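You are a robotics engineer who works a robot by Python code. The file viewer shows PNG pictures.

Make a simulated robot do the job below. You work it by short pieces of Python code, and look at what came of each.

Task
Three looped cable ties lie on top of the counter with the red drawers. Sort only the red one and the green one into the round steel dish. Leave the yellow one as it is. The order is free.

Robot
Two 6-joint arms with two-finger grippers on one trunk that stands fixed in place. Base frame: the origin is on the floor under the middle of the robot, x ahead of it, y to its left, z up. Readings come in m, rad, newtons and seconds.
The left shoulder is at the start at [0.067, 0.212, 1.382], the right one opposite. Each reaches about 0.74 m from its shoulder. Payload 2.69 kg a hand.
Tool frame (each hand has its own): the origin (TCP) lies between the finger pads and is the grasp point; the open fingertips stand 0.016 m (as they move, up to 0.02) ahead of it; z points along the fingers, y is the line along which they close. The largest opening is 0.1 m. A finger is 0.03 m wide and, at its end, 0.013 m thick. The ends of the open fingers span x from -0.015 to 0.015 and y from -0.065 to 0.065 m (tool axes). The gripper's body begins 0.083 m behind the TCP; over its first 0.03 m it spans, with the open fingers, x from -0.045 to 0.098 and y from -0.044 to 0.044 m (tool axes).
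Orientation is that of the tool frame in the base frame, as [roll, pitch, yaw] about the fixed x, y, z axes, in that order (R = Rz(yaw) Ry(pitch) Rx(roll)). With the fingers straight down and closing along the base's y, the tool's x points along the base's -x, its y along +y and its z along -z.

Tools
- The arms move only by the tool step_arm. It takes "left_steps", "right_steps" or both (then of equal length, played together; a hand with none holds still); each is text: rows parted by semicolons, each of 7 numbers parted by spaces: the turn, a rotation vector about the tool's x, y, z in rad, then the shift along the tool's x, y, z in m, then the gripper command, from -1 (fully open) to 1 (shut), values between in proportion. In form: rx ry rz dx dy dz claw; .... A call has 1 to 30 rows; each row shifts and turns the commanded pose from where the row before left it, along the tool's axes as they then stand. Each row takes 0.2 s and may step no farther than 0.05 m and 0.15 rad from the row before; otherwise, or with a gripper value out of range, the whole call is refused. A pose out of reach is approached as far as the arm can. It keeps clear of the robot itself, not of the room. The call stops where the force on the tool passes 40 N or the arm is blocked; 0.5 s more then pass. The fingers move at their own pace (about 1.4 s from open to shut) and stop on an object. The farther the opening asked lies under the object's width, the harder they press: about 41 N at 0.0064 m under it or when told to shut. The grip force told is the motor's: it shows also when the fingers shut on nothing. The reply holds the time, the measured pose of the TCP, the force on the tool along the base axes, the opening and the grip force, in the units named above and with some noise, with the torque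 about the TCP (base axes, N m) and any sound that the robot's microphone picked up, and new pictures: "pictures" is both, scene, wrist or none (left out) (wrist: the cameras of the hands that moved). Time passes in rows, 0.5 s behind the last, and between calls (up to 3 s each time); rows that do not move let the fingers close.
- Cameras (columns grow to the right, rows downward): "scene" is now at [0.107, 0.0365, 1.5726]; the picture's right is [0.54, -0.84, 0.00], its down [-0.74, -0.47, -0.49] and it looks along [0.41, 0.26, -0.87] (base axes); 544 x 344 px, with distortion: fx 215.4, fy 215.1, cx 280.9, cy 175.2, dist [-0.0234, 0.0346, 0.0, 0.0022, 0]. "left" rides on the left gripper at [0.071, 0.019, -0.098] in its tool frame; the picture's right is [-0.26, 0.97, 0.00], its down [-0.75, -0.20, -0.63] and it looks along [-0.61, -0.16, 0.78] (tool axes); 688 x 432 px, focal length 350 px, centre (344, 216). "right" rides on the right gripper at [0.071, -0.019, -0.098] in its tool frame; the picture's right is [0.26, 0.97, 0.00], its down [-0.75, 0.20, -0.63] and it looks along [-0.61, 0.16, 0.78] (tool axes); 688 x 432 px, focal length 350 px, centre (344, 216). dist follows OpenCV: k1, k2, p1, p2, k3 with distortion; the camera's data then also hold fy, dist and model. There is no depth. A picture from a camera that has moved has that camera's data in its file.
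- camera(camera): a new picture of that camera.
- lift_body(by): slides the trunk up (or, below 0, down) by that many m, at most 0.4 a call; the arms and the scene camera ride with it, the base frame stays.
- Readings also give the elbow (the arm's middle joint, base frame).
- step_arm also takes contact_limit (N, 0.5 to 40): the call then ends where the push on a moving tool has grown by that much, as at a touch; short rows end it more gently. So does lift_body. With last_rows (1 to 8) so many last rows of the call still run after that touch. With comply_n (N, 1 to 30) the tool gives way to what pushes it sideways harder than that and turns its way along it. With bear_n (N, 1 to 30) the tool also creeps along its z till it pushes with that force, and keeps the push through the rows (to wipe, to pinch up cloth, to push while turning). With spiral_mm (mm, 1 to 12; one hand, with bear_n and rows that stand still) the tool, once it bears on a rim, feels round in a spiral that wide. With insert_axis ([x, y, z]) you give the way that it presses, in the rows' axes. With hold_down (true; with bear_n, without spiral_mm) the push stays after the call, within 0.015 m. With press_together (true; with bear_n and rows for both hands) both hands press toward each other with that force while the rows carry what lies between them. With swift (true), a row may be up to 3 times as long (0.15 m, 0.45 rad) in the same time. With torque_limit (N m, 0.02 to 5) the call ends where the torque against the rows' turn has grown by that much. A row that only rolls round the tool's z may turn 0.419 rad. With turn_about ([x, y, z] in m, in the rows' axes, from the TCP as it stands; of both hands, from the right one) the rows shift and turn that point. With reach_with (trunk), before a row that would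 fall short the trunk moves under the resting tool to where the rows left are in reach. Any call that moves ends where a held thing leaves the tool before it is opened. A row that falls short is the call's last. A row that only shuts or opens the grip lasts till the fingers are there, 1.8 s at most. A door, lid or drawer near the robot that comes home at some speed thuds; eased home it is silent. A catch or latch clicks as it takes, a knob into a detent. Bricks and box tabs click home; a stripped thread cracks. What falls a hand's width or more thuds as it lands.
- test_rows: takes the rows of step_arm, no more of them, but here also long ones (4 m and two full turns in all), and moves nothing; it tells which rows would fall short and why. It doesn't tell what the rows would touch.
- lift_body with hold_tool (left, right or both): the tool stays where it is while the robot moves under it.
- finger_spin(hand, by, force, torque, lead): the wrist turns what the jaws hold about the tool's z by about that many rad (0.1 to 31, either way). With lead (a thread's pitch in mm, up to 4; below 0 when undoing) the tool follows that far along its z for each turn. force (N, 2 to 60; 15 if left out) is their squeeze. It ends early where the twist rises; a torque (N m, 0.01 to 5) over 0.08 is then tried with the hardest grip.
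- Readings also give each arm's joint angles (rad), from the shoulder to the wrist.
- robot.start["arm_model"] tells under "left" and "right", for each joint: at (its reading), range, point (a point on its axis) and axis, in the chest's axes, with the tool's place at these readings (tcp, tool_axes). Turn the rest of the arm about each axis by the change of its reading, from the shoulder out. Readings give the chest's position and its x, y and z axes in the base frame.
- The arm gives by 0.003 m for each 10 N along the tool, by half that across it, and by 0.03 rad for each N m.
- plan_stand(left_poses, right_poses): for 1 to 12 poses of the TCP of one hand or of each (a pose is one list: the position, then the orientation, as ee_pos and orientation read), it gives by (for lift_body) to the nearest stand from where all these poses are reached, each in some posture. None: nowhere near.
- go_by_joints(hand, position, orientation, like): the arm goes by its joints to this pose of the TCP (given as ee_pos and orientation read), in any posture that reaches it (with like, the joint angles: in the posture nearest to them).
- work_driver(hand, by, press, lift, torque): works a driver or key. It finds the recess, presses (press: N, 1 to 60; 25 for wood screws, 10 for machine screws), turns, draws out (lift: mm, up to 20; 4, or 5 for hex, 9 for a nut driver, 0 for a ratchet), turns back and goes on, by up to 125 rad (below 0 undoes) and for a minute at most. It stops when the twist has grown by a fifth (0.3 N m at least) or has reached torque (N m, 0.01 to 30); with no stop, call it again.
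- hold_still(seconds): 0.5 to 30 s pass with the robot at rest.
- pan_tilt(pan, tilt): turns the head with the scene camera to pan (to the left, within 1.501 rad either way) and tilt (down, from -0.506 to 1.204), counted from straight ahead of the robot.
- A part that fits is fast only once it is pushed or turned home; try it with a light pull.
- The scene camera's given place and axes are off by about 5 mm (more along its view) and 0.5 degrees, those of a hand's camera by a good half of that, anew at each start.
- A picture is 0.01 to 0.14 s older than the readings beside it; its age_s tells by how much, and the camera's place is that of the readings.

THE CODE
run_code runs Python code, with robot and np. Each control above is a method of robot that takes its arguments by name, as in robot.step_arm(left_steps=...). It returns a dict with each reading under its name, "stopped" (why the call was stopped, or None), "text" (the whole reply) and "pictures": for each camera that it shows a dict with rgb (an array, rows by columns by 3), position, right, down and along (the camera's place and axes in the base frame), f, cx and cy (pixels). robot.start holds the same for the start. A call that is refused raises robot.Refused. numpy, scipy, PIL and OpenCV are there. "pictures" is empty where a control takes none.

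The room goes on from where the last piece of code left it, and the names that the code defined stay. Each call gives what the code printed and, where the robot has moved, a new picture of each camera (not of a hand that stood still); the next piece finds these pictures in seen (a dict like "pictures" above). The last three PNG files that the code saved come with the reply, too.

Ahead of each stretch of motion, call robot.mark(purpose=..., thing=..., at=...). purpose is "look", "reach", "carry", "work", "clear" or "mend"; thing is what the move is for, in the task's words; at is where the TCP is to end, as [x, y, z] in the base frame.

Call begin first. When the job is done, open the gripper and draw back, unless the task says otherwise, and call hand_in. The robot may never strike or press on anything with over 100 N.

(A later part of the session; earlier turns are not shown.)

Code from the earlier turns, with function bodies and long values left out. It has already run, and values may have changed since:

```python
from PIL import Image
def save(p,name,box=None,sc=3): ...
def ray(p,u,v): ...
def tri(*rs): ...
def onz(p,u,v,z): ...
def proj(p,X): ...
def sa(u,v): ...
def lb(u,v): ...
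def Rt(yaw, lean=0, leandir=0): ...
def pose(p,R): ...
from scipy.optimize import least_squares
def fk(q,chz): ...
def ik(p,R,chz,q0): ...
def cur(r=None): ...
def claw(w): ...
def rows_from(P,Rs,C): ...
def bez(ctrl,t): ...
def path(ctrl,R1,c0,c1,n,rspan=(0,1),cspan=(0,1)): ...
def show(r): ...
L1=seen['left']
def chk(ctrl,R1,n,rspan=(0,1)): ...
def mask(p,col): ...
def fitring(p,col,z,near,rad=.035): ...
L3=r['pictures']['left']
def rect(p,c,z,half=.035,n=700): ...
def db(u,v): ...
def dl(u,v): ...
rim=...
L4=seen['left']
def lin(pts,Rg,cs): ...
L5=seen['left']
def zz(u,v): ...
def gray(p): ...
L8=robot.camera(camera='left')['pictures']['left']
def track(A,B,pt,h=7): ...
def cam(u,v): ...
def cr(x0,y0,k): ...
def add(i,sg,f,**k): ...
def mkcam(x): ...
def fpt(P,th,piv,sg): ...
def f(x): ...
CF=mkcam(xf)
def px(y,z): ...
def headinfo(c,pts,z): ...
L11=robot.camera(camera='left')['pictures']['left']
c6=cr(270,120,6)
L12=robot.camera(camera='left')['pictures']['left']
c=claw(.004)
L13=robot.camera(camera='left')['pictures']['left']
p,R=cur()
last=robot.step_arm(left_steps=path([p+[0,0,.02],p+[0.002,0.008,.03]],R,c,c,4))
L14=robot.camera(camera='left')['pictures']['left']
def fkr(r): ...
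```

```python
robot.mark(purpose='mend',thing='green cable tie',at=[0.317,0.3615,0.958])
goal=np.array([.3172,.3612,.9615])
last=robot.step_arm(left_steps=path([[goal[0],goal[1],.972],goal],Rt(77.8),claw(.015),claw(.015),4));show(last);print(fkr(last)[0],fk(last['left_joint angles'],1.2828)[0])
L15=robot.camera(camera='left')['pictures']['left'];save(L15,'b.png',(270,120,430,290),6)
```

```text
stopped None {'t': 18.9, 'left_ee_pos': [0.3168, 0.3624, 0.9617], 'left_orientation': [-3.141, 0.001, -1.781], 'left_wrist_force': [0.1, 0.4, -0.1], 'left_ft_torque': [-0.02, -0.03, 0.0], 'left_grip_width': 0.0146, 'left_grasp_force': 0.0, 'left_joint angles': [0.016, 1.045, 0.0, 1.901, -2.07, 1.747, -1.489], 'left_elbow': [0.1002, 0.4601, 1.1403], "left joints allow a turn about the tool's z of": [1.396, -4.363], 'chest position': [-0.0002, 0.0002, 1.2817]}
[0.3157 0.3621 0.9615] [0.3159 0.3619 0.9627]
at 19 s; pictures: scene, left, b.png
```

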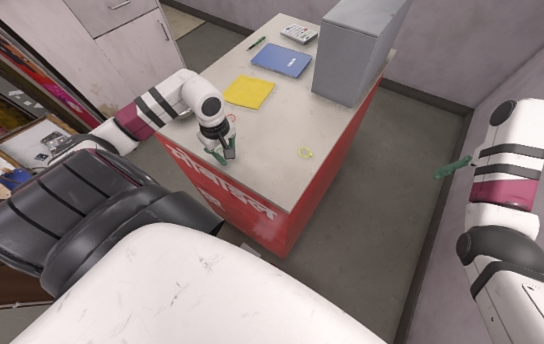

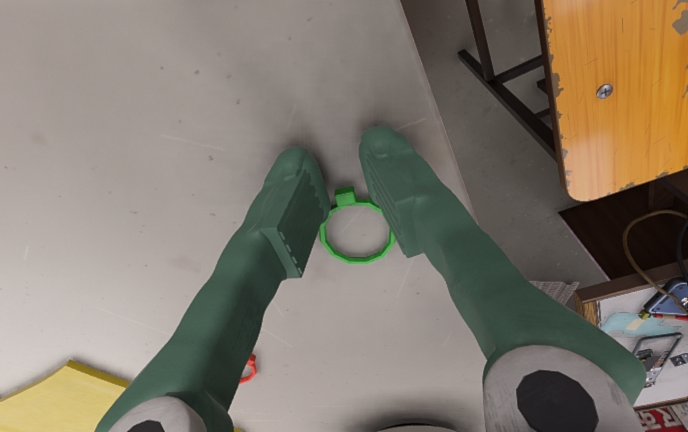

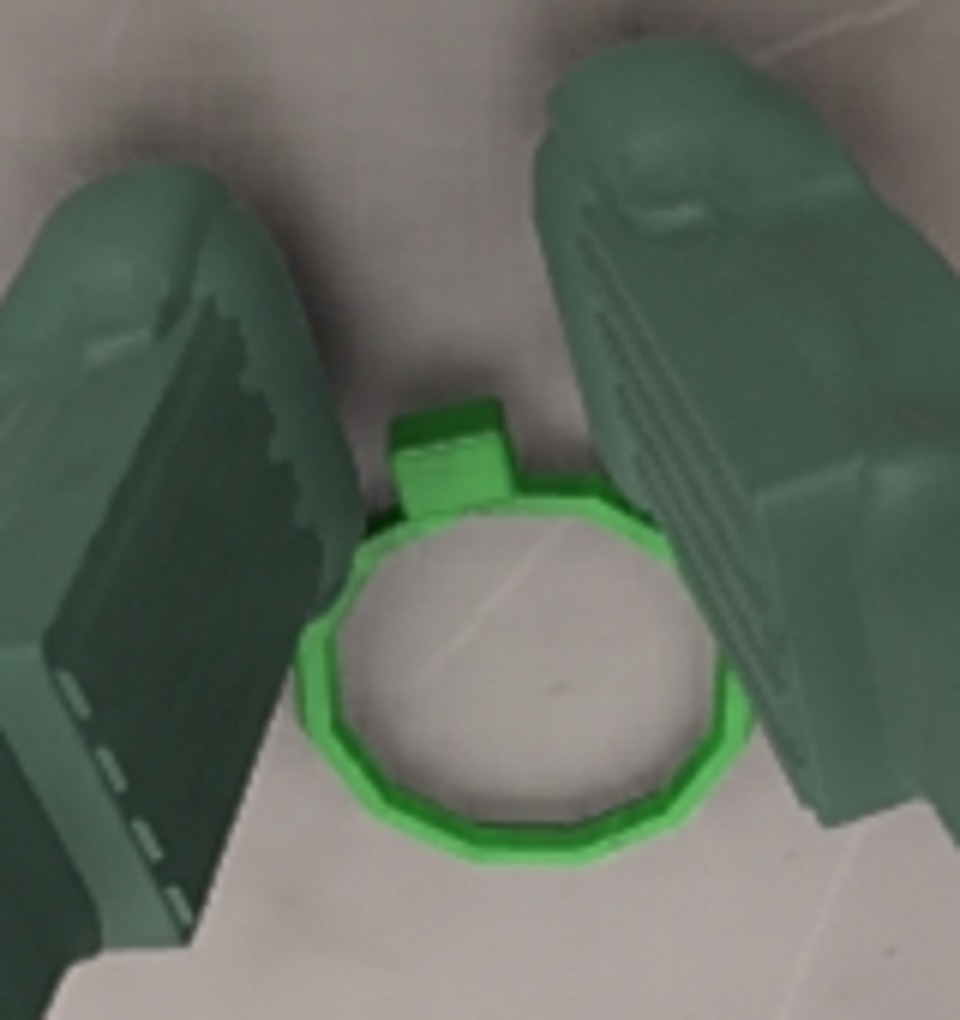

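```python
h=headinfo(CF,[c6(*q) for q in [(390,455),(502,427),(520,495),(408,520)]],.0158)
c=claw(.015)
last=robot.step_arm(left_steps=f'0 0 0 -0.0014 -0.0018 0 {c}; 0 0 0 0 0 0.0016 {c}; 0 0 0 0 0 0.0016 {c}');show(last);print(fkr(last)[0],fk(last['left_joint angles'],1.2828)[0])
L16=robot.camera(camera='left')['pictures']['left'];save(L16,'a.png',(270,120,430,290),6)
if last['left_wrist_force'][2]<8:
    last=robot.step_arm(left_steps=f'0 0 0 0 0 0.002 {c}; 0 0 0 0 0 0.0015 {c}');show(last);print(fkr(last)[0],fk(last['left_joint angles'],1.2828)[0])
    L17=robot.camera(camera='left')['pictures']['left'];save(L17,'b.png',(270,120,430,290),6)
```

```text
[[ -7.4538  -5.7957]
 [ -7.1809   1.9614]
 [-12.9395   1.7857]
 [-13.0301  -6.1043]] ctr [-10.1511  -2.0382  15.8   ] sides [np.float64(5.6), np.float64(7.8), np.float64(5.8), np.float64(7.9)]
tang 88.66932801139538 rad 2.4464433335308593
stopped None {'t': 19.6, 'left_ee_pos': [0.3175, 0.3639, 0.9592], 'left_orientation': [-3.14, 0.001, -1.781], 'left_wrist_force': [1.3, 2.2, 4.7], 'left_ft_torque': [-0.01, 0.0, 0.05], 'left_grip_width': 0.0146, 'left_grasp_force': 0.1, 'left_joint angles': [0.017, 1.04, 0.0, 1.89, -2.077, 1.745, -1.499], 'left_elbow': [0.0997, 0.46, 1.1361], "left joints allow a turn about the tool's z of": [1.396, -4.363], 'chest position': [-0.0003, 0.0001, 1.2818]}
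[0.3168 0.3635 0.9595] [0.3171 0.3634 0.9606]
stopped None {'t': 20.2, 'left_ee_pos': [0.3175, 0.3639, 0.9591], 'left_orientation': [-3.14, 0.003, -1.781], 'left_wrist_force': [1.1, 2.9, 14.0], 'left_ft_torque': [-0.01, 0.05, 0.03], 'left_grip_width': 0.0146, 'left_grasp_force': 0.1, 'left_joint angles': [0.019, 1.038, 0.0, 1.885, -2.08, 1.745, -1.503], 'left_elbow': [0.1009, 0.4579, 1.1379], "left joints allow a turn about the tool's z of": [1.396, -4.363], 'chest position': [-0.002, -0.0006, 1.2835]}
[0.3163 0.3638 0.9613] [0.318  0.3641 0.96  ]
at 20 s; pictures: scene, a.png, b.png
```

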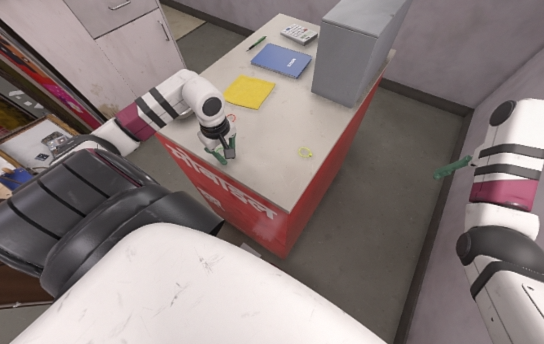

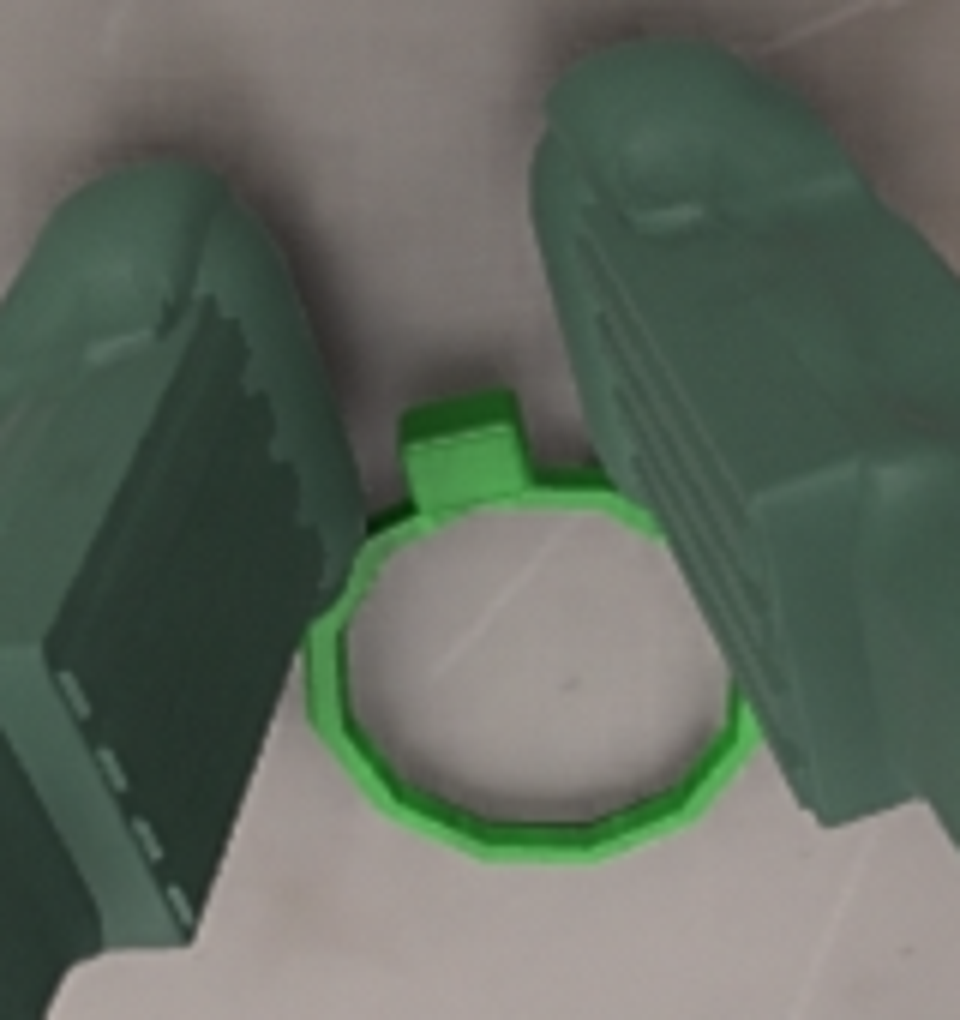

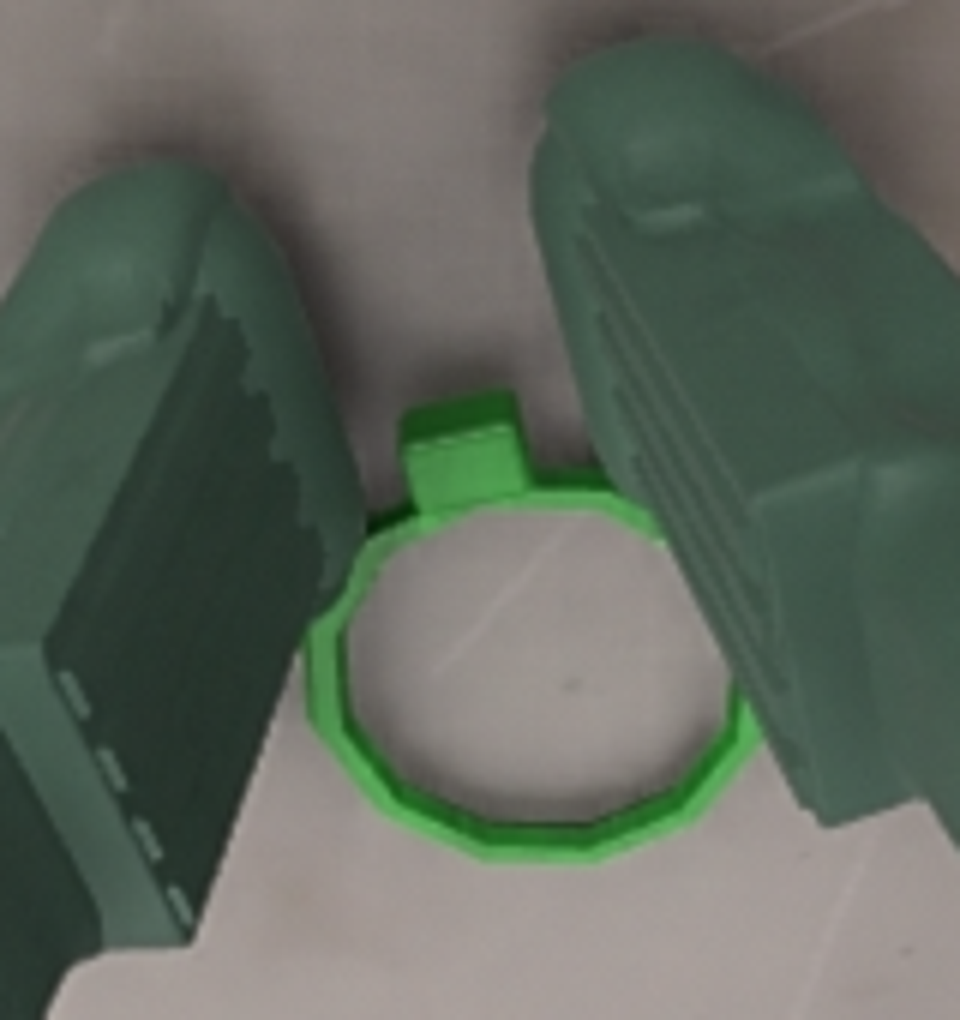

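```python
c=claw(.003)
last=robot.step_arm(left_steps=f'0 0 0 0 0 0 {c}',pictures='wrist');show(last);print(fkr(last)[0],fk(last['left_joint angles'],1.2828)[0])
L18a=last['pictures'].get('left')
L18=robot.camera(camera='left')['pictures']['left'];save(L18,'b.png',(270,120,430,290),6)
```

```text
stopped None {'t': 21.4, 'left_ee_pos': [0.3163, 0.3629, 0.9597], 'left_orientation': [-3.14, 0.008, -1.783], 'left_wrist_force': [-1.3, 1.9, 10.5], 'left_mean force': [-0.47, 2.41, 12.47], 'left_ft_torque': [0.07, 0.01, 0.0], 'left_grip_width': 0.0071, 'left_grasp_force': 20.5, 'left_joint angles': [0.017, 1.033, 0.0, 1.892, -2.087, 1.749, -1.501], 'left_elbow': [0.1028, 0.4586, 1.1369], "left joints allow a turn about the tool's z of": [1.396, -4.363], 'chest position': [-0.0019, -0.0001, 1.2824]}
[0.3155 0.3631 0.9594] [0.317  0.3629 0.9592]
at 21 s; pictures: scene, left, b.png
```

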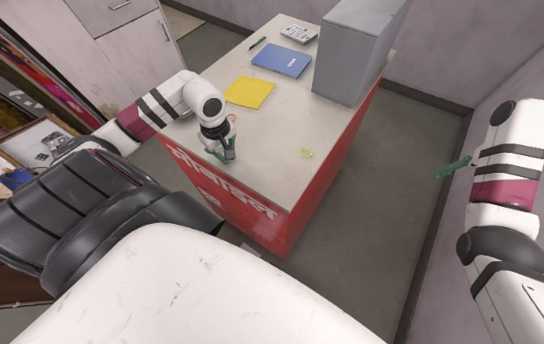

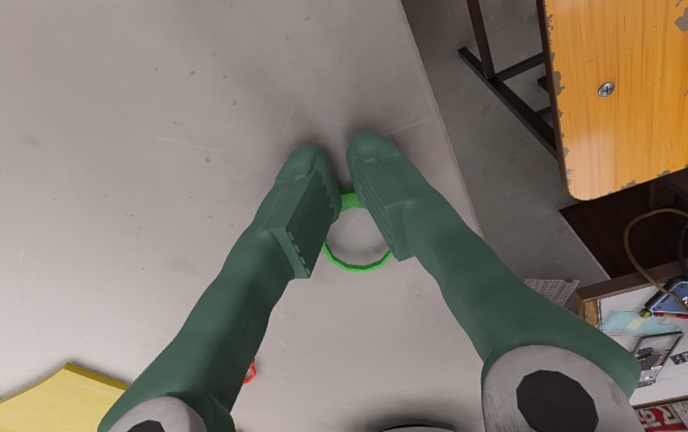

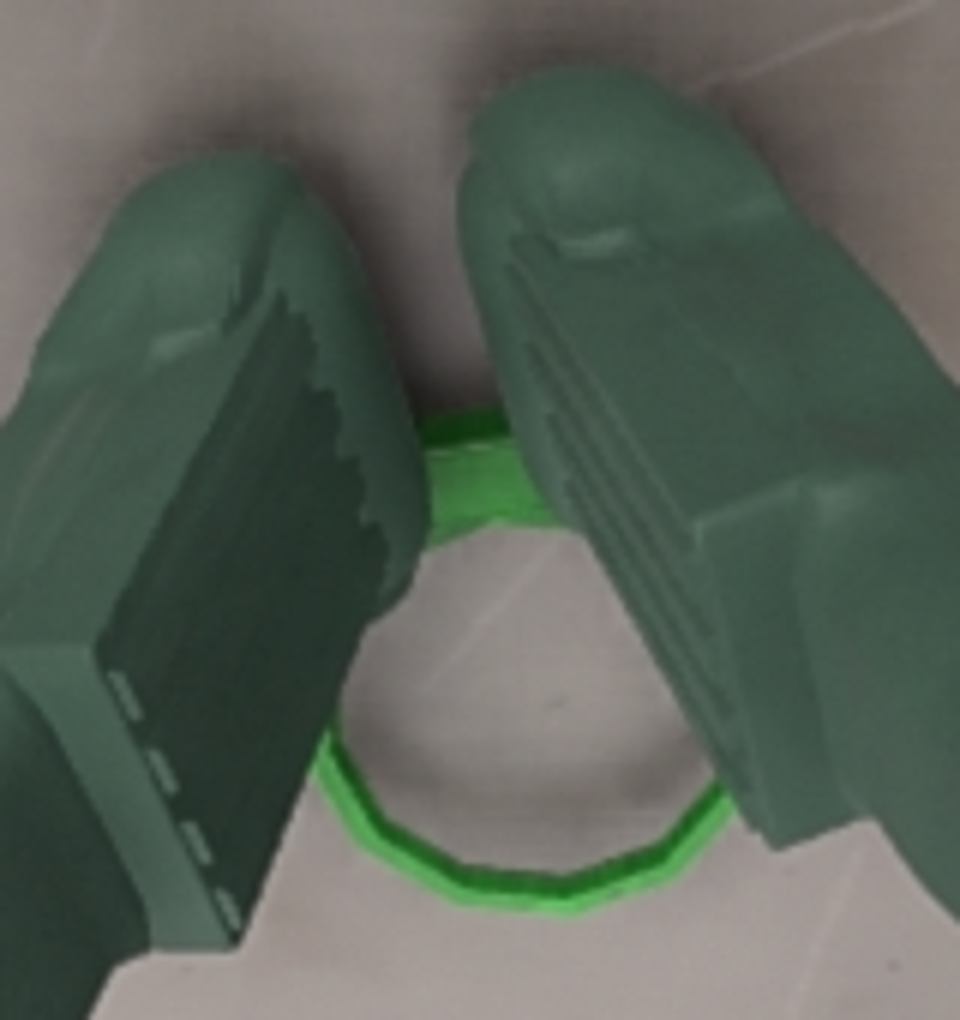

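```python
robot.mark(purpose='carry',thing='green cable tie',at=[0.317,0.363,0.963])
last=robot.step_arm(left_steps=f'0 0 0 0 0 -0.0015 {c}; 0 0 0 0 0 -0.0015 {c}');show(last);print(fk(last['left_joint angles'],1.2828)[0])
L19=robot.camera(camera='left')['pictures']['left'];save(L19,'a.png',(270,120,430,290),6)
if last['left_grasp_force']>12:
    last=robot.step_arm(left_steps=f'0 0 0 0 0 -0.002 {c}; 0 0 0 0 0 -0.002 {c}');show(last);print(fk(last['left_joint angles'],1.2828)[0])
    L20=robot.camera(camera='left')['pictures']['left'];save(L20,'b.png',(270,120,430,290),6)
```

```text
stopped None {'t': 21.9, 'left_ee_pos': [0.3164, 0.3628, 0.9597], 'left_orientation': [3.141, 0.008, -1.783], 'left_wrist_force': [-2.7, 0.7, 5.5], 'left_ft_torque': [0.08, 0.02, 0.0], 'left_grip_width': 0.0071, 'left_grasp_force': 21.0, 'left_joint angles': [0.017, 1.035, 0.0, 1.894, -2.086, 1.751, -1.499], 'left_elbow': [0.1028, 0.4586, 1.1369], "left joints allow a turn about the tool's z of": [1.396, -4.363], 'chest position': [-0.0014, 0.0003, 1.2823]}
[0.3166 0.3631 0.9598]
stopped None {'t': 22.8, 'left_ee_pos': [0.3171, 0.3632, 0.9614], 'left_orientation': [-3.139, 0.005, -1.784], 'left_wrist_force': [-1.3, -0.2, 0.3], 'left_ft_torque': [-0.02, 0.0, 0.01], 'left_grip_width': 0.0071, 'left_grasp_force': 20.6, 'left_joint angles': [0.017, 1.047, 0.0, 1.897, -2.072, 1.747, -1.492], 'left_elbow': [0.1032, 0.4591, 1.14], "left joints allow a turn about the tool's z of": [1.396, -4.363], 'chest position': [0.0003, -0.0003, 1.2833]}
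[0.3164 0.3636 0.9627]
at 23 s; pictures: scene, left, a.png, b.png
```

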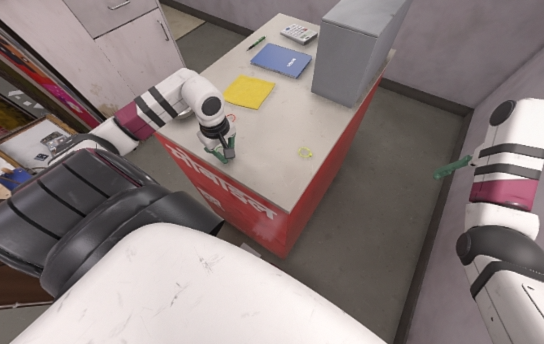

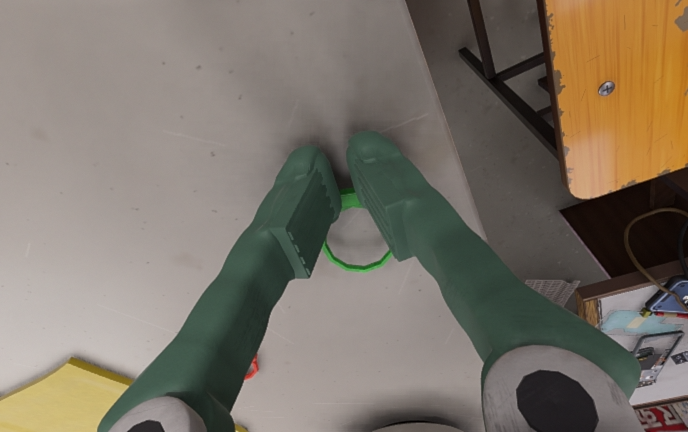

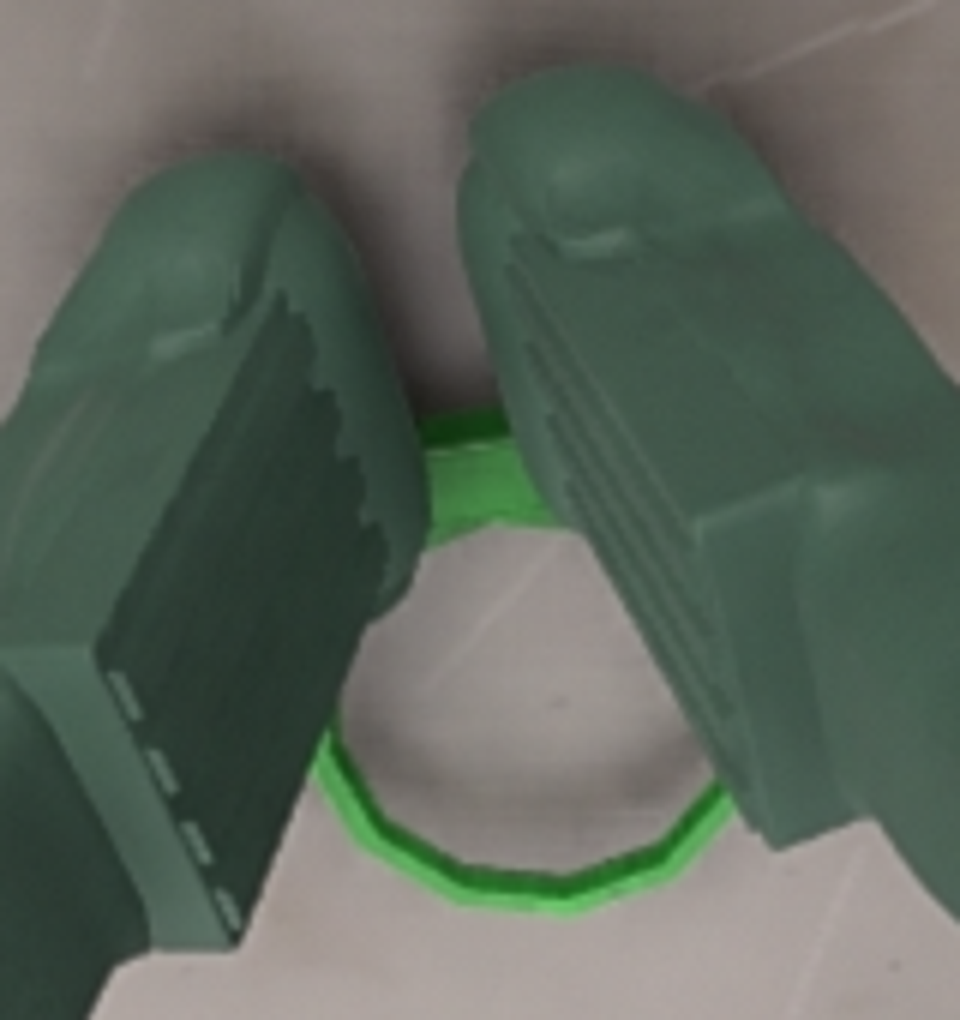

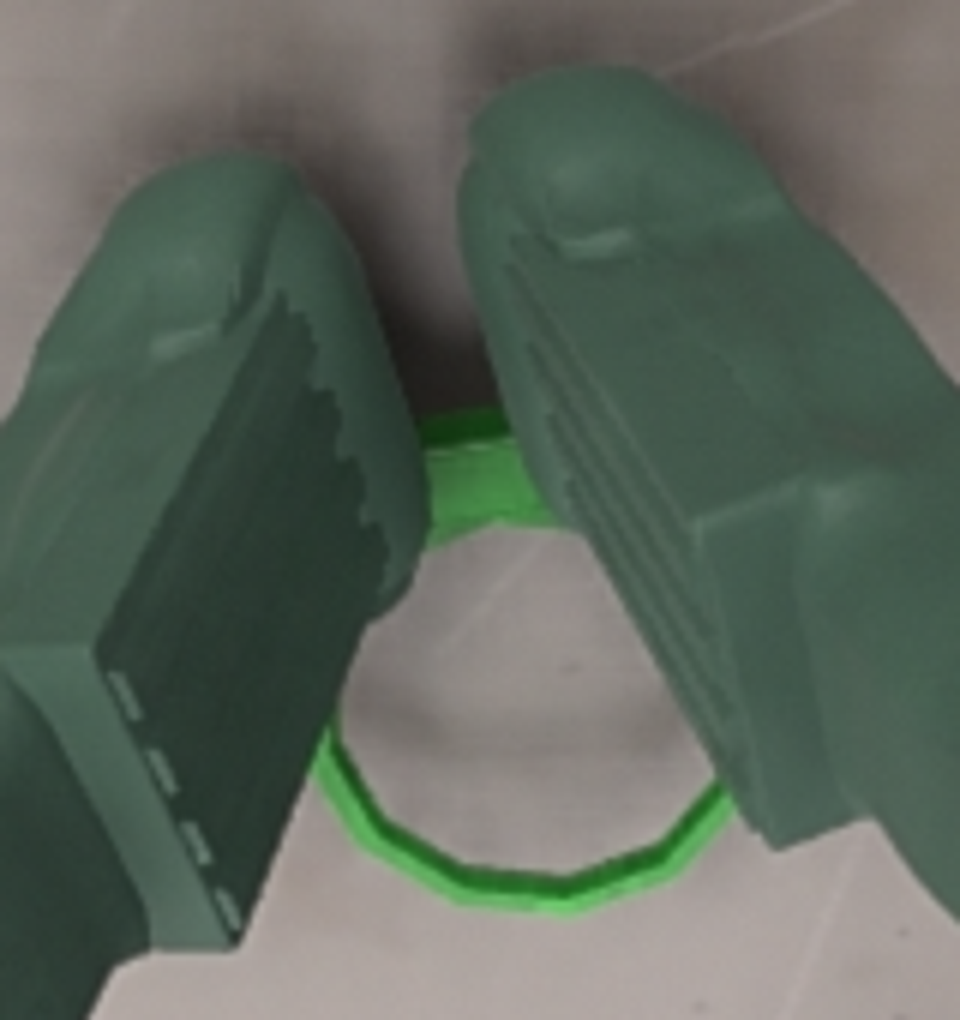

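```python
DC=np.array([.388,.631])
Rd1=Rt(62,10,58);over=np.array([.373,.620,1.008])
ctrl=[[.322,.375,.985],[.345,.48,1.025],over]
chk(ctrl,Rd1,6)
print(ik(np.array([.373,.620,.968]),Rd1,1.2828,[0.21,1.25,0,.93,-2.03,1.31,-2.6]))
rows=path(ctrl,Rd1,c,c,16)
t=robot.test_rows(left_steps=rows)['text'];print(t)
if 'every row' in t:
    robot.mark(purpose='carry',thing='green cable tie',at=[.373,.620,.968])
    last=robot.step_arm(left_steps=rows);show(last)
```

```text
[ 0.02  1.04  0.    1.89 -2.08  1.75 -1.5 ] 0.0
[ 0.02  1.06  0.    1.9  -2.07  1.74 -1.51] 0.0
[ 0.02  1.15  0.    1.86 -2.01  1.7  -1.59] 0.0
[ 0.01  1.3   0.    1.71 -1.92  1.58 -1.79] 0.0
[ 0.03  1.37  0.    1.42 -1.88  1.49 -2.12] 0.0
[ 0.16  1.33  0.    1.07 -1.94  1.46 -2.47] 0.0
[ 0.26  1.3   0.    0.88 -2.    1.44 -2.64] 0.0
(array([ 0.2578,  1.217 ,  0.    ,  0.8132, -2.0552,  1.3616, -2.6776]), 0.0)
every row is in reach
stopped None {'t': 26.4, 'left_ee_pos': [0.3737, 0.6208, 1.0097], 'left_orientation': [-3.13, 0.168, -2.055], 'left_wrist_force': [-0.2, -0.6, 0.4], 'left_ft_torque': [0.01, -0.01, 0.02], 'left_grip_width': 0.0071, 'left_grasp_force': 20.8, 'left_joint angles': [0.265, 1.299, 0.0, 0.871, -2.0, 1.449, -2.644], 'left_elbow': [0.1402, 0.4859, 1.219], "left joints allow a turn about the tool's z of": [0.349, -5.585], 'chest position': [-0.0006, 0.0005, 1.282]}
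at 26 s; pictures: scene, left
```

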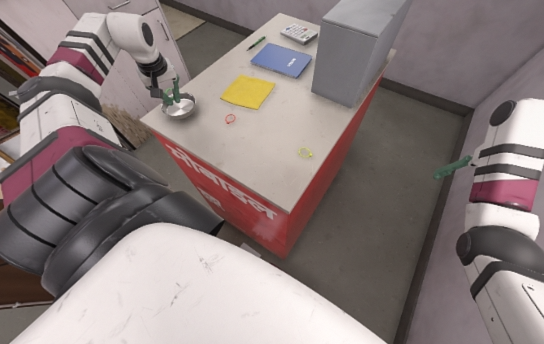

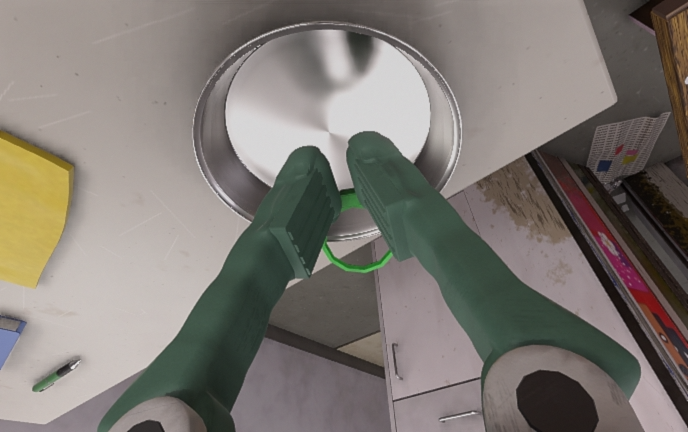

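```python
L21=seen['left'];S21=seen['scene']
print('floor centre',tri(ray(L21,329,133),ray(L3,*db(466,356))))
rim2=rim+[(L21,q) for q in [(193,130),(325,21),(461,130),(350,240),(225,57),(430,60),(215,190)]]
r=least_squares(lambda x:[np.linalg.norm(onz(p,*q,x[3])[:2]-x[:2])-x[2] for p,q in rim2],[.385,.62,.055,.97]);print(r.x,r.fun)
for q in [(226,115),(431,115),(325,30)]:print(onz(L21,*q,.948))
p,R=cur();print('ring centre',p+R@[-.031,0,.013],'far',p+R@[-.05,0,.01],'tip',p+R@[.011,0,.017])
save(S21,'a.png',(140,70,340,180),6)
```

```text
floor centre (array([0.3848, 0.6233, 0.9539]), [0.0008, 0.0008])
[0.3827 0.6222 0.0557 0.9782] [ 0.      0.0009  0.001   0.0013  0.0019  0.0006  0.0014  0.0011 -0.
 -0.0008 -0.0009 -0.002  -0.0008 -0.0019 -0.0006  0.0005 -0.0007 -0.0007
  0.0005  0.0004 -0.0012]
[0.4148 0.5856 0.948 ]
[0.3444 0.653  0.948 ]
[0.3543 0.5908 0.948 ]
ring centre [0.3891 0.6497 1.0021] far [0.3975 0.6659 1.0082] tip [0.3701 0.6136 0.9911]
at 26 s; pictures: a.png
```

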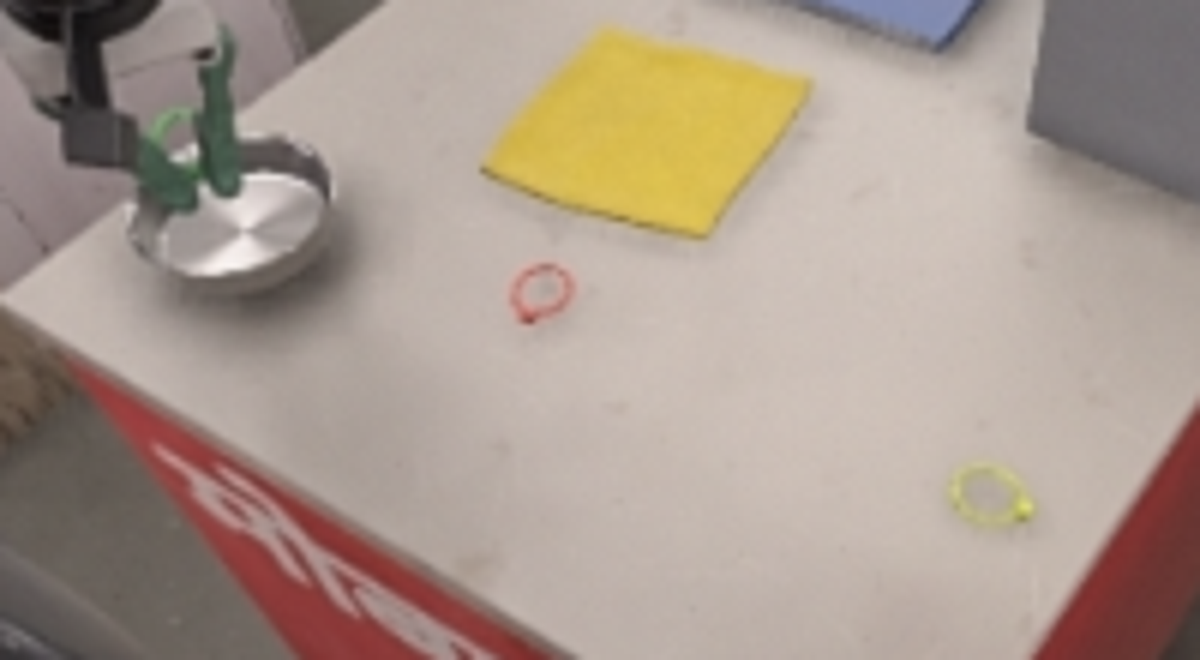

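```python
goal=np.array([.368,.615,.976])
robot.mark(purpose='carry',thing='green cable tie',at=goal.tolist())
last=robot.step_arm(left_steps=path([[.368,.615,.998],goal],Rd1,c,c,5),contact_limit=4);show(last)
if not last['stopped'] or last['left_ee_pos'][2]<.98:
    robot.mark(purpose='clear',thing='green cable tie',at=goal.tolist())
    last=robot.step_arm(left_steps=f'0 0 0 0 0 0 {claw(.015)}');show(last)
for L in (L4,L5,L8):print(fitring(L,'r',.9435,np.array([.449,.457])))
c12=cr(225,325,12)
headinfo(L8,[c12(*q) for q in [(575,228),(715,262),(685,320),(535,278)]],.946)
for yw in (12,15,17,20):print(yw,ik(np.array([.420,.449,.959]),Rt(yw),1.2828,last['left_joint angles']),ik(np.array([.420,.449,.99]),Rt(yw),1.2828,last['left_joint angles']))
```

```text
stopped None {'t': 28.4, 'left_ee_pos': [0.3687, 0.6147, 0.9759], 'left_orientation': [-3.125, 0.173, -2.061], 'left_wrist_force': [0.0, 0.6, -0.1], 'left_ft_torque': [0.01, 0.03, 0.04], 'left_grip_width': 0.0071, 'left_grasp_force': 21.2, 'left_joint angles': [0.206, 1.248, 0.0, 0.89, -2.011, 1.37, -2.634], 'left_elbow': [0.1342, 0.4824, 1.1993], "left joints allow a turn about the tool's z of": [0.349, -5.585], 'chest position': [-0.0008, 0.0006, 1.282]}
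stopped None {'t': 29.1, 'left_ee_pos': [0.3688, 0.6148, 0.9757], 'left_orientation': [-3.125, 0.173, -2.061], 'left_wrist_force': [-0.5, -0.3, -0.2], 'left_mean force': [0.04, 0.08, 0.2], 'left_ft_torque': [0.02, -0.02, -0.04], 'left_grip_width': 0.0149, 'left_grasp_force': 0.0, 'left_joint angles': [0.208, 1.246, 0.0, 0.887, -2.012, 1.37, -2.637], 'left_elbow': [0.1326, 0.4814, 1.1995], "left joints allow a turn about the tool's z of": [0.349, -5.585], 'chest position': [-0.0009, 0.0005, 1.282]}
(array([0.4526, 0.4623, 0.0169]), 651, np.float64(-163.0227273261621), array([0.0146, 0.0172, 0.0183, 0.0249]))
(array([0.4543, 0.4625, 0.0171]), 667, np.float64(-162.4762215552351), array([0.0148, 0.0173, 0.0185, 0.0254]))
(array([0.4522, 0.4605, 0.017 ]), 649, np.float64(-162.6356457500137), array([0.0147, 0.0172, 0.0185, 0.0254]))
[[430.4636 449.4404]
 [427.3664 456.0142]
 [432.437  458.8106]
 [435.3728 451.2804]] ctr [431.41   453.8864 946.    ] sides [np.float64(5.2), np.float64(7.3), np.float64(5.8), np.float64(8.1)]
tang 113.15856679745914 rad -155.08089704867075
12 (array([ 0.3274,  0.9815,  0.    ,  1.318 , -2.2207,  1.7146, -3.002 ]), 0.0143) (array([ 0.3647,  1.0334,  0.    ,  1.333 , -2.1644,  1.7767, -3.002 ]), 0.0097)
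15 (array([ 0.3452,  0.9771,  0.    ,  1.2747, -2.2205,  1.7173, -3.002 ]), 0.0072) (array([ 0.3828,  1.0277,  0.    ,  1.29  , -2.168 ,  1.7817, -3.002 ]), 0.0026)
17 (array([ 0.3573,  0.9744,  0.    ,  1.245 , -2.2204,  1.7188, -3.002 ]), 0.0025) (array([ 0.3898,  1.0256,  0.    ,  1.2734, -2.1695,  1.7835, -2.9869]), 0.0)
20 (array([ 0.3639,  0.9729,  0.    ,  1.2287, -2.2204,  1.7195, -2.9685]), 0.0) (array([ 0.3898,  1.0256,  0.    ,  1.2734, -2.1695,  1.7835, -2.9345]), 0.0)
at 29 s; pictures: scene, left
```

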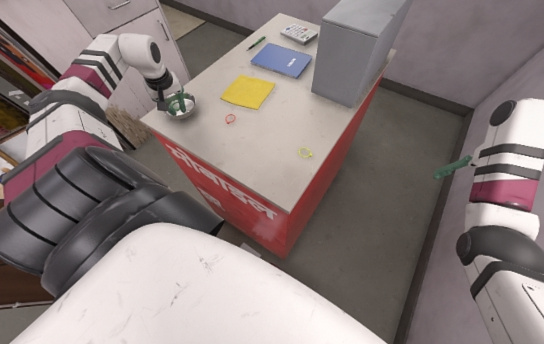

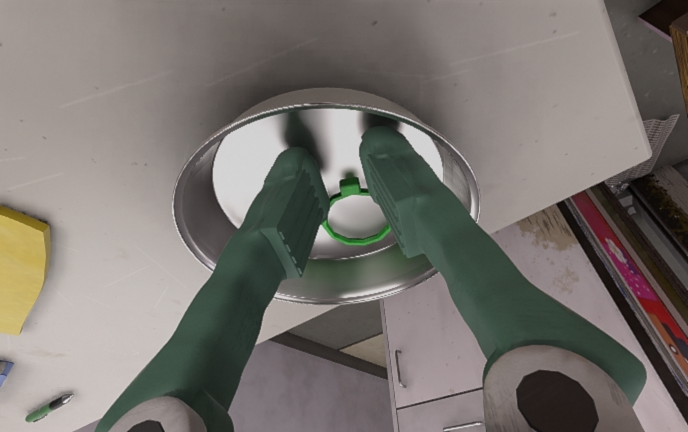

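```python
p,R=cur();goal=np.array([.4215,.4485,.968]);c=claw(.015)
ctrl=[[.368,.613,1.05],[.385,.57,1.045],[.4215,.4485,1.01],goal]
for x in np.linspace(0,1,11):
    X=bez([p]+ctrl,x);print(X,round(np.linalg.norm(X[:2]-[.384,.623]),3))
rows=path(ctrl,Rt(21),c,c,14,rspan=(.15,.9))
t=robot.test_rows(left_steps=rows+f'; 0 0 0 0 0 0.014 {c}')['text'];print(t)
if 'every row' in t:
    robot.mark(purpose='reach',thing='red cable tie',at=[.4215,.4485,.959])
    last=robot.step_arm(left_steps=rows);show(last);print(fk(last['left_joint angles'],1.2828)[0])
    L22=robot.camera(camera='left')['pictures']['left'];save(L22,'b.png',(270,120,430,290),6)
```

```text
[0.3688 0.6148 0.9757] 0.017
[0.3695 0.6115 1.0009] 0.018
[0.3724 0.6027 1.0176] 0.023
[0.3772 0.5883 1.0271] 0.035
[0.3836 0.5689 1.0304] 0.054
[0.3911 0.5456 1.0284] 0.078
[0.3993 0.52   1.0219] 0.104
[0.4074 0.4944 1.0119] 0.131
[0.4144 0.4716 0.9991] 0.154
[0.4195 0.455  0.9843] 0.172
[0.4215 0.4485 0.968 ] 0.178
every row is in reach
stopped None {'t': 32.3, 'left_ee_pos': [0.4212, 0.4488, 0.9639], 'left_orientation': [3.137, 0.001, -2.774], 'left_wrist_force': [0.9, -0.5, 1.0], 'left_ft_torque': [-0.01, -0.03, -0.02], 'left_grip_width': 0.0149, 'left_grasp_force': 0.1, 'left_joint angles': [0.372, 0.981, 0.0, 1.241, -2.218, 1.737, -2.943], 'left_elbow': [0.1835, 0.4422, 1.1502], "left joints allow a turn about the tool's z of": [0.0, -5.934], 'chest position': [-0.0008, 0.0005, 1.282]}
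[0.4207 0.4487 0.9656]
at 32 s; pictures: scene, left, b.png
```

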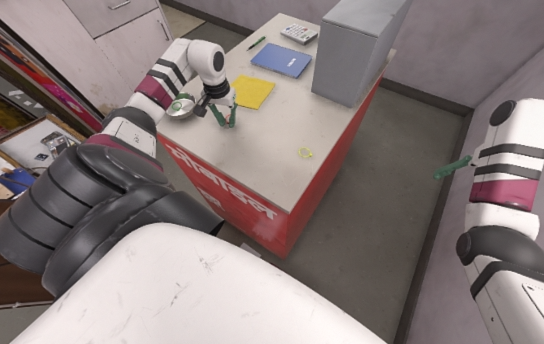

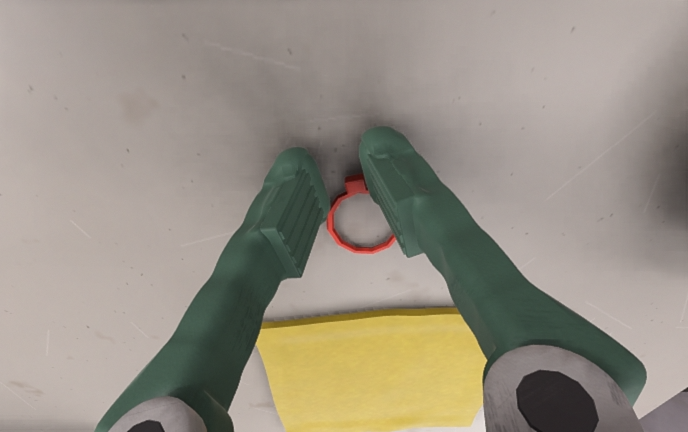

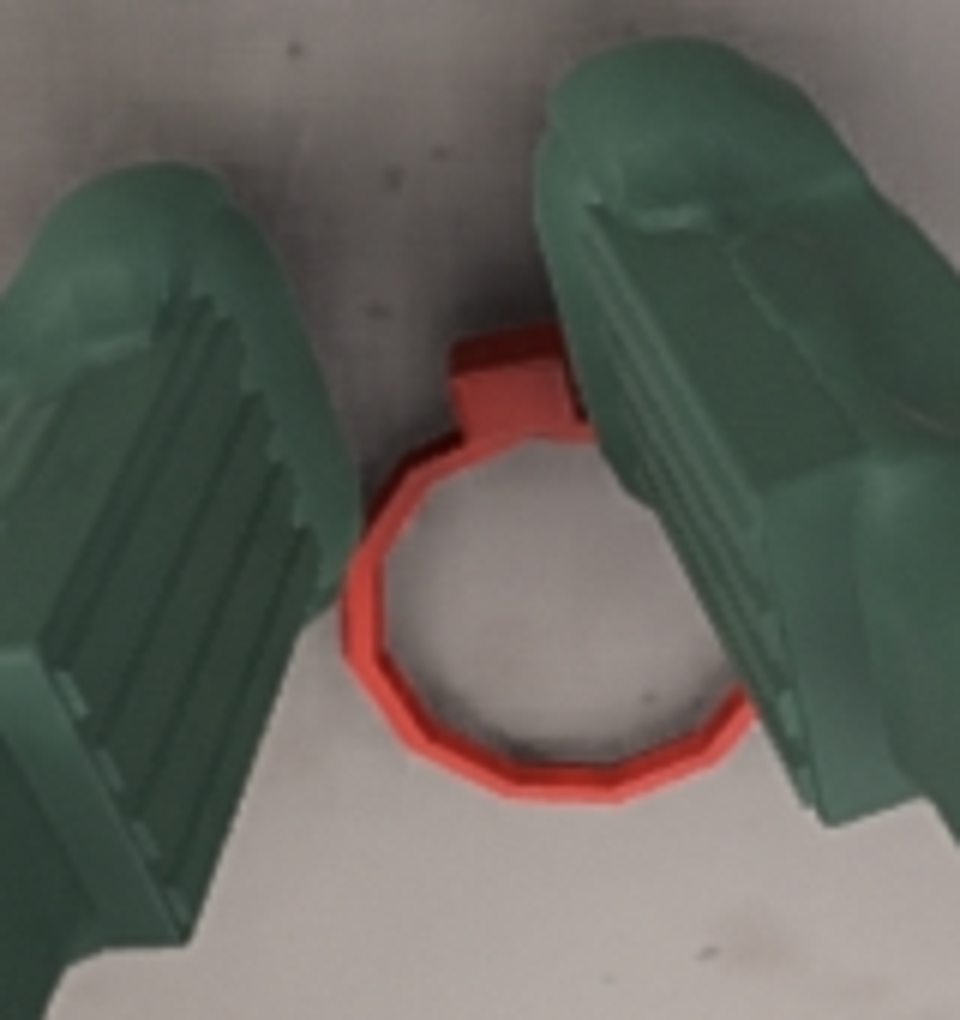

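```python
ref=headinfo(CF,[c6(*q) for q in [(400,447),(514,420),(531,488),(420,515)]],.0135)
print(fitring(dict(CF,rgb=L17['rgb']),'g',.0174-.0015,np.array([-.03,0])))
for zt in(.022,.023):
    h=headinfo(CF,[c6(*q) for q in [(448,381),(560,353),(579,421),(467,449)]],zt-.0039);print('shift',(h-ref)*1000)
    print(fitring(dict(CF,rgb=L22['rgb']),'r',zt-.0015,np.array([-.03,0])))
Image.fromarray(np.hstack([rect(dict(CF,rgb=L17['rgb']),[-.025,0],.0159,.03,600),rect(dict(CF,rgb=L22['rgb']),[-.025,0],.021,.03,600)])).save('a.png')
```

```text
[[ -5.4182  -4.4972]
 [ -5.2657   3.1788]
 [-10.8675   2.9658]
 [-11.132   -4.7168]] ctr [-8.1708 -0.7674 13.5   ] sides [np.float64(5.7), np.float64(7.7), np.float64(5.6), np.float64(7.7)]
tang 88.44473417611658 rad 2.189738437921765
(array([-0.0293, -0.0002,  0.0171]), 774, np.float64(-1.4959301813773336), array([0.0155, 0.0172, 0.0183, 0.0222]))
[[-4.2349 -0.9334]
 [-4.011   6.7198]
 [-9.6266  6.7372]
 [-9.9131 -1.1083]] ctr [-6.9464  2.8538 18.1   ] sides [np.float64(5.7), np.float64(7.7), np.float64(5.6), np.float64(7.9)]
tang 88.11353311199437 rad 0.7990524325345373
shift [1.2245 3.6212 4.6   ]
(array([-0.0281,  0.0039,  0.0177]), 769, np.float64(-8.10099936763405), array([0.016 , 0.0177, 0.0185, 0.0217]))
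[[ -4.8837  -1.1022]
 [ -4.6578   6.6169]
 [-10.3218   6.6344]
 [-10.6108  -1.2786]] ctr [-7.6185  2.7176 19.1   ] sides [np.float64(5.7), np.float64(7.7), np.float64(5.7), np.float64(7.9)]
tang 88.11353311199429 rad 0.7990524325345207
shift [0.5523 3.485  5.6   ]
(array([-0.0289,  0.0037,  0.0178]), 769, np.float64(-8.180416703765816), array([0.0161, 0.0178, 0.0186, 0.0219]))
at 32 s; pictures: a.png
```

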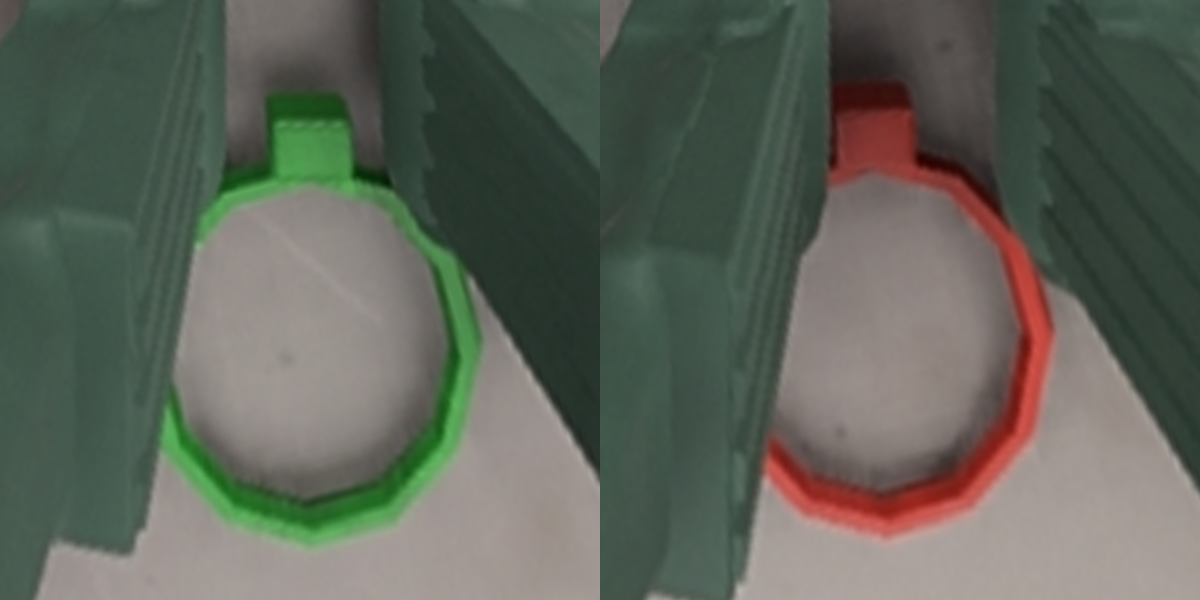

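```python
last=robot.step_arm(left_steps=f'0 0 0 0.001 0.0031 0.001 {c}; 0 0 0 0 0 0.002 {c}; 0 0 0 0 0 0.0012 {c}');show(last);print(fk(last['left_joint angles'],1.2828)[0])
L23=robot.camera(camera='left')['pictures']['left'];save(L23,'b.png',(270,120,430,290),6)
```

```text
stopped None {'t': 33.2, 'left_ee_pos': [0.4188, 0.4498, 0.9621], 'left_orientation': [3.137, 0.001, -2.778], 'left_wrist_force': [0.6, 0.3, -0.6], 'left_ft_torque': [0.02, 0.01, 0.03], 'left_grip_width': 0.0149, 'left_grasp_force': 0.0, 'left_joint angles': [0.361, 0.983, 0.0, 1.239, -2.213, 1.724, -2.948], 'left_elbow': [0.1816, 0.4418, 1.1449], "left joints allow a turn about the tool's z of": [0.0, -5.934], 'chest position': [-0.0007, 0.0004, 1.282]}
[0.4188 0.4504 0.9624]
at 33 s; pictures: scene, left, b.png
```

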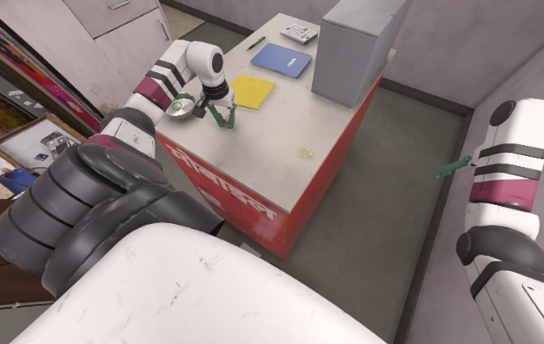

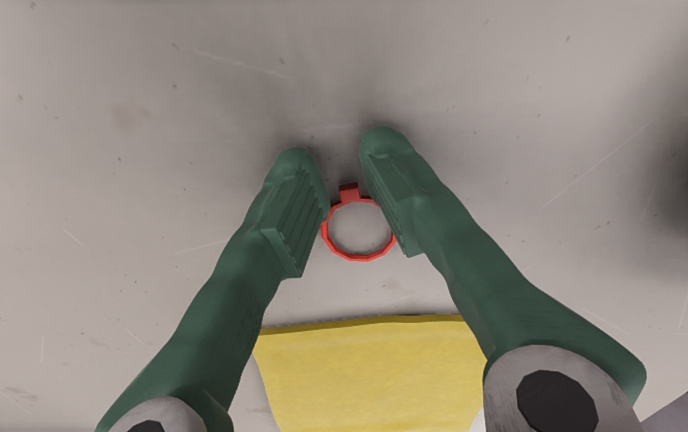

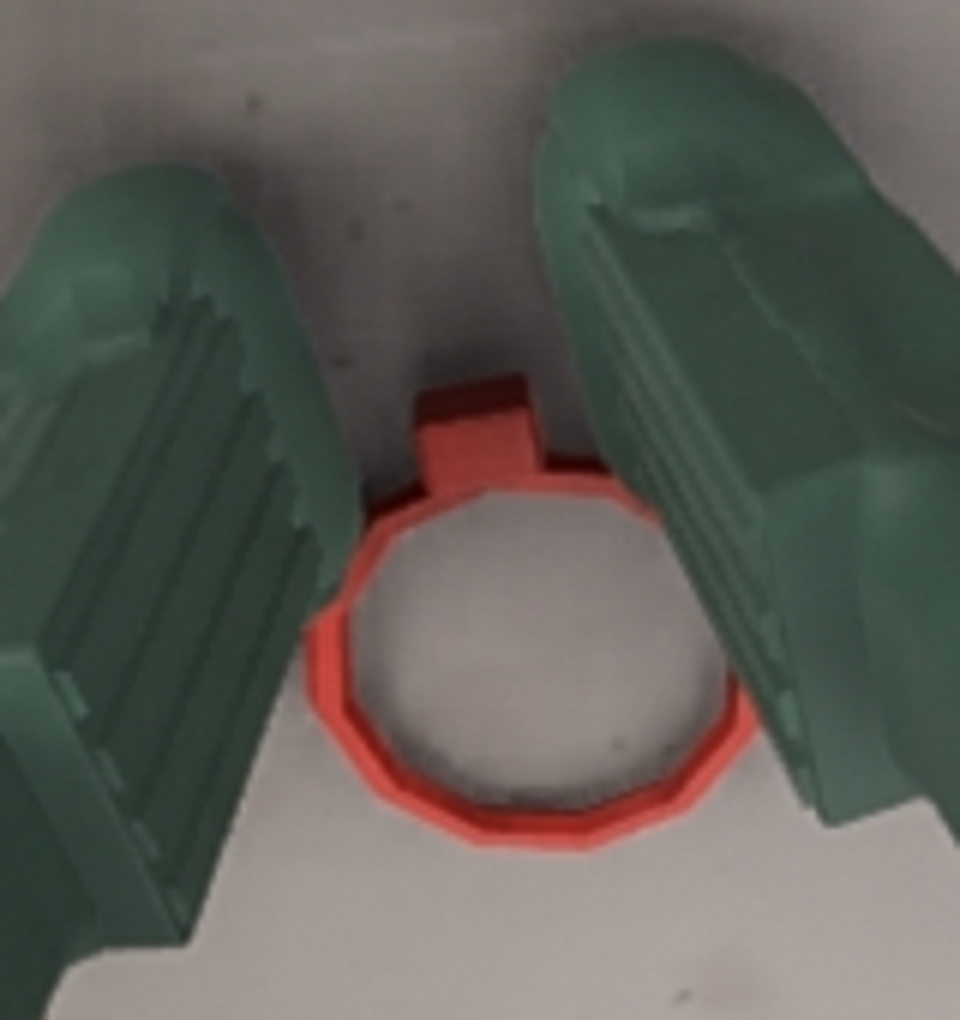

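```python
last=robot.step_arm(left_steps='; '.join(f'0 0 0 0 0 {d} {c}' for d in (.0016,.0016,.0016,.0016)));show(last);print(fk(last['left_joint angles'],1.2828)[0])
L24=robot.camera(camera='left')['pictures']['left'];save(L24,'b.png',(270,120,430,290),6)
```

```text
stopped None {'t': 34.2, 'left_ee_pos': [0.4186, 0.4507, 0.9594], 'left_orientation': [3.138, 0.008, -2.776], 'left_wrist_force': [2.2, 3.9, 11.4], 'left_ft_torque': [-0.06, -0.04, 0.01], 'left_grip_width': 0.0149, 'left_grasp_force': 0.0, 'left_joint angles': [0.358, 0.981, 0.0, 1.234, -2.217, 1.714, -2.951], 'left_elbow': [0.1809, 0.4447, 1.1467], "left joints allow a turn about the tool's z of": [0.0, -5.934], 'chest position': [-0.0006, -0.0007, 1.2824]}
[0.4191 0.4517 0.96  ]
at 34 s; pictures: scene, b.png
```

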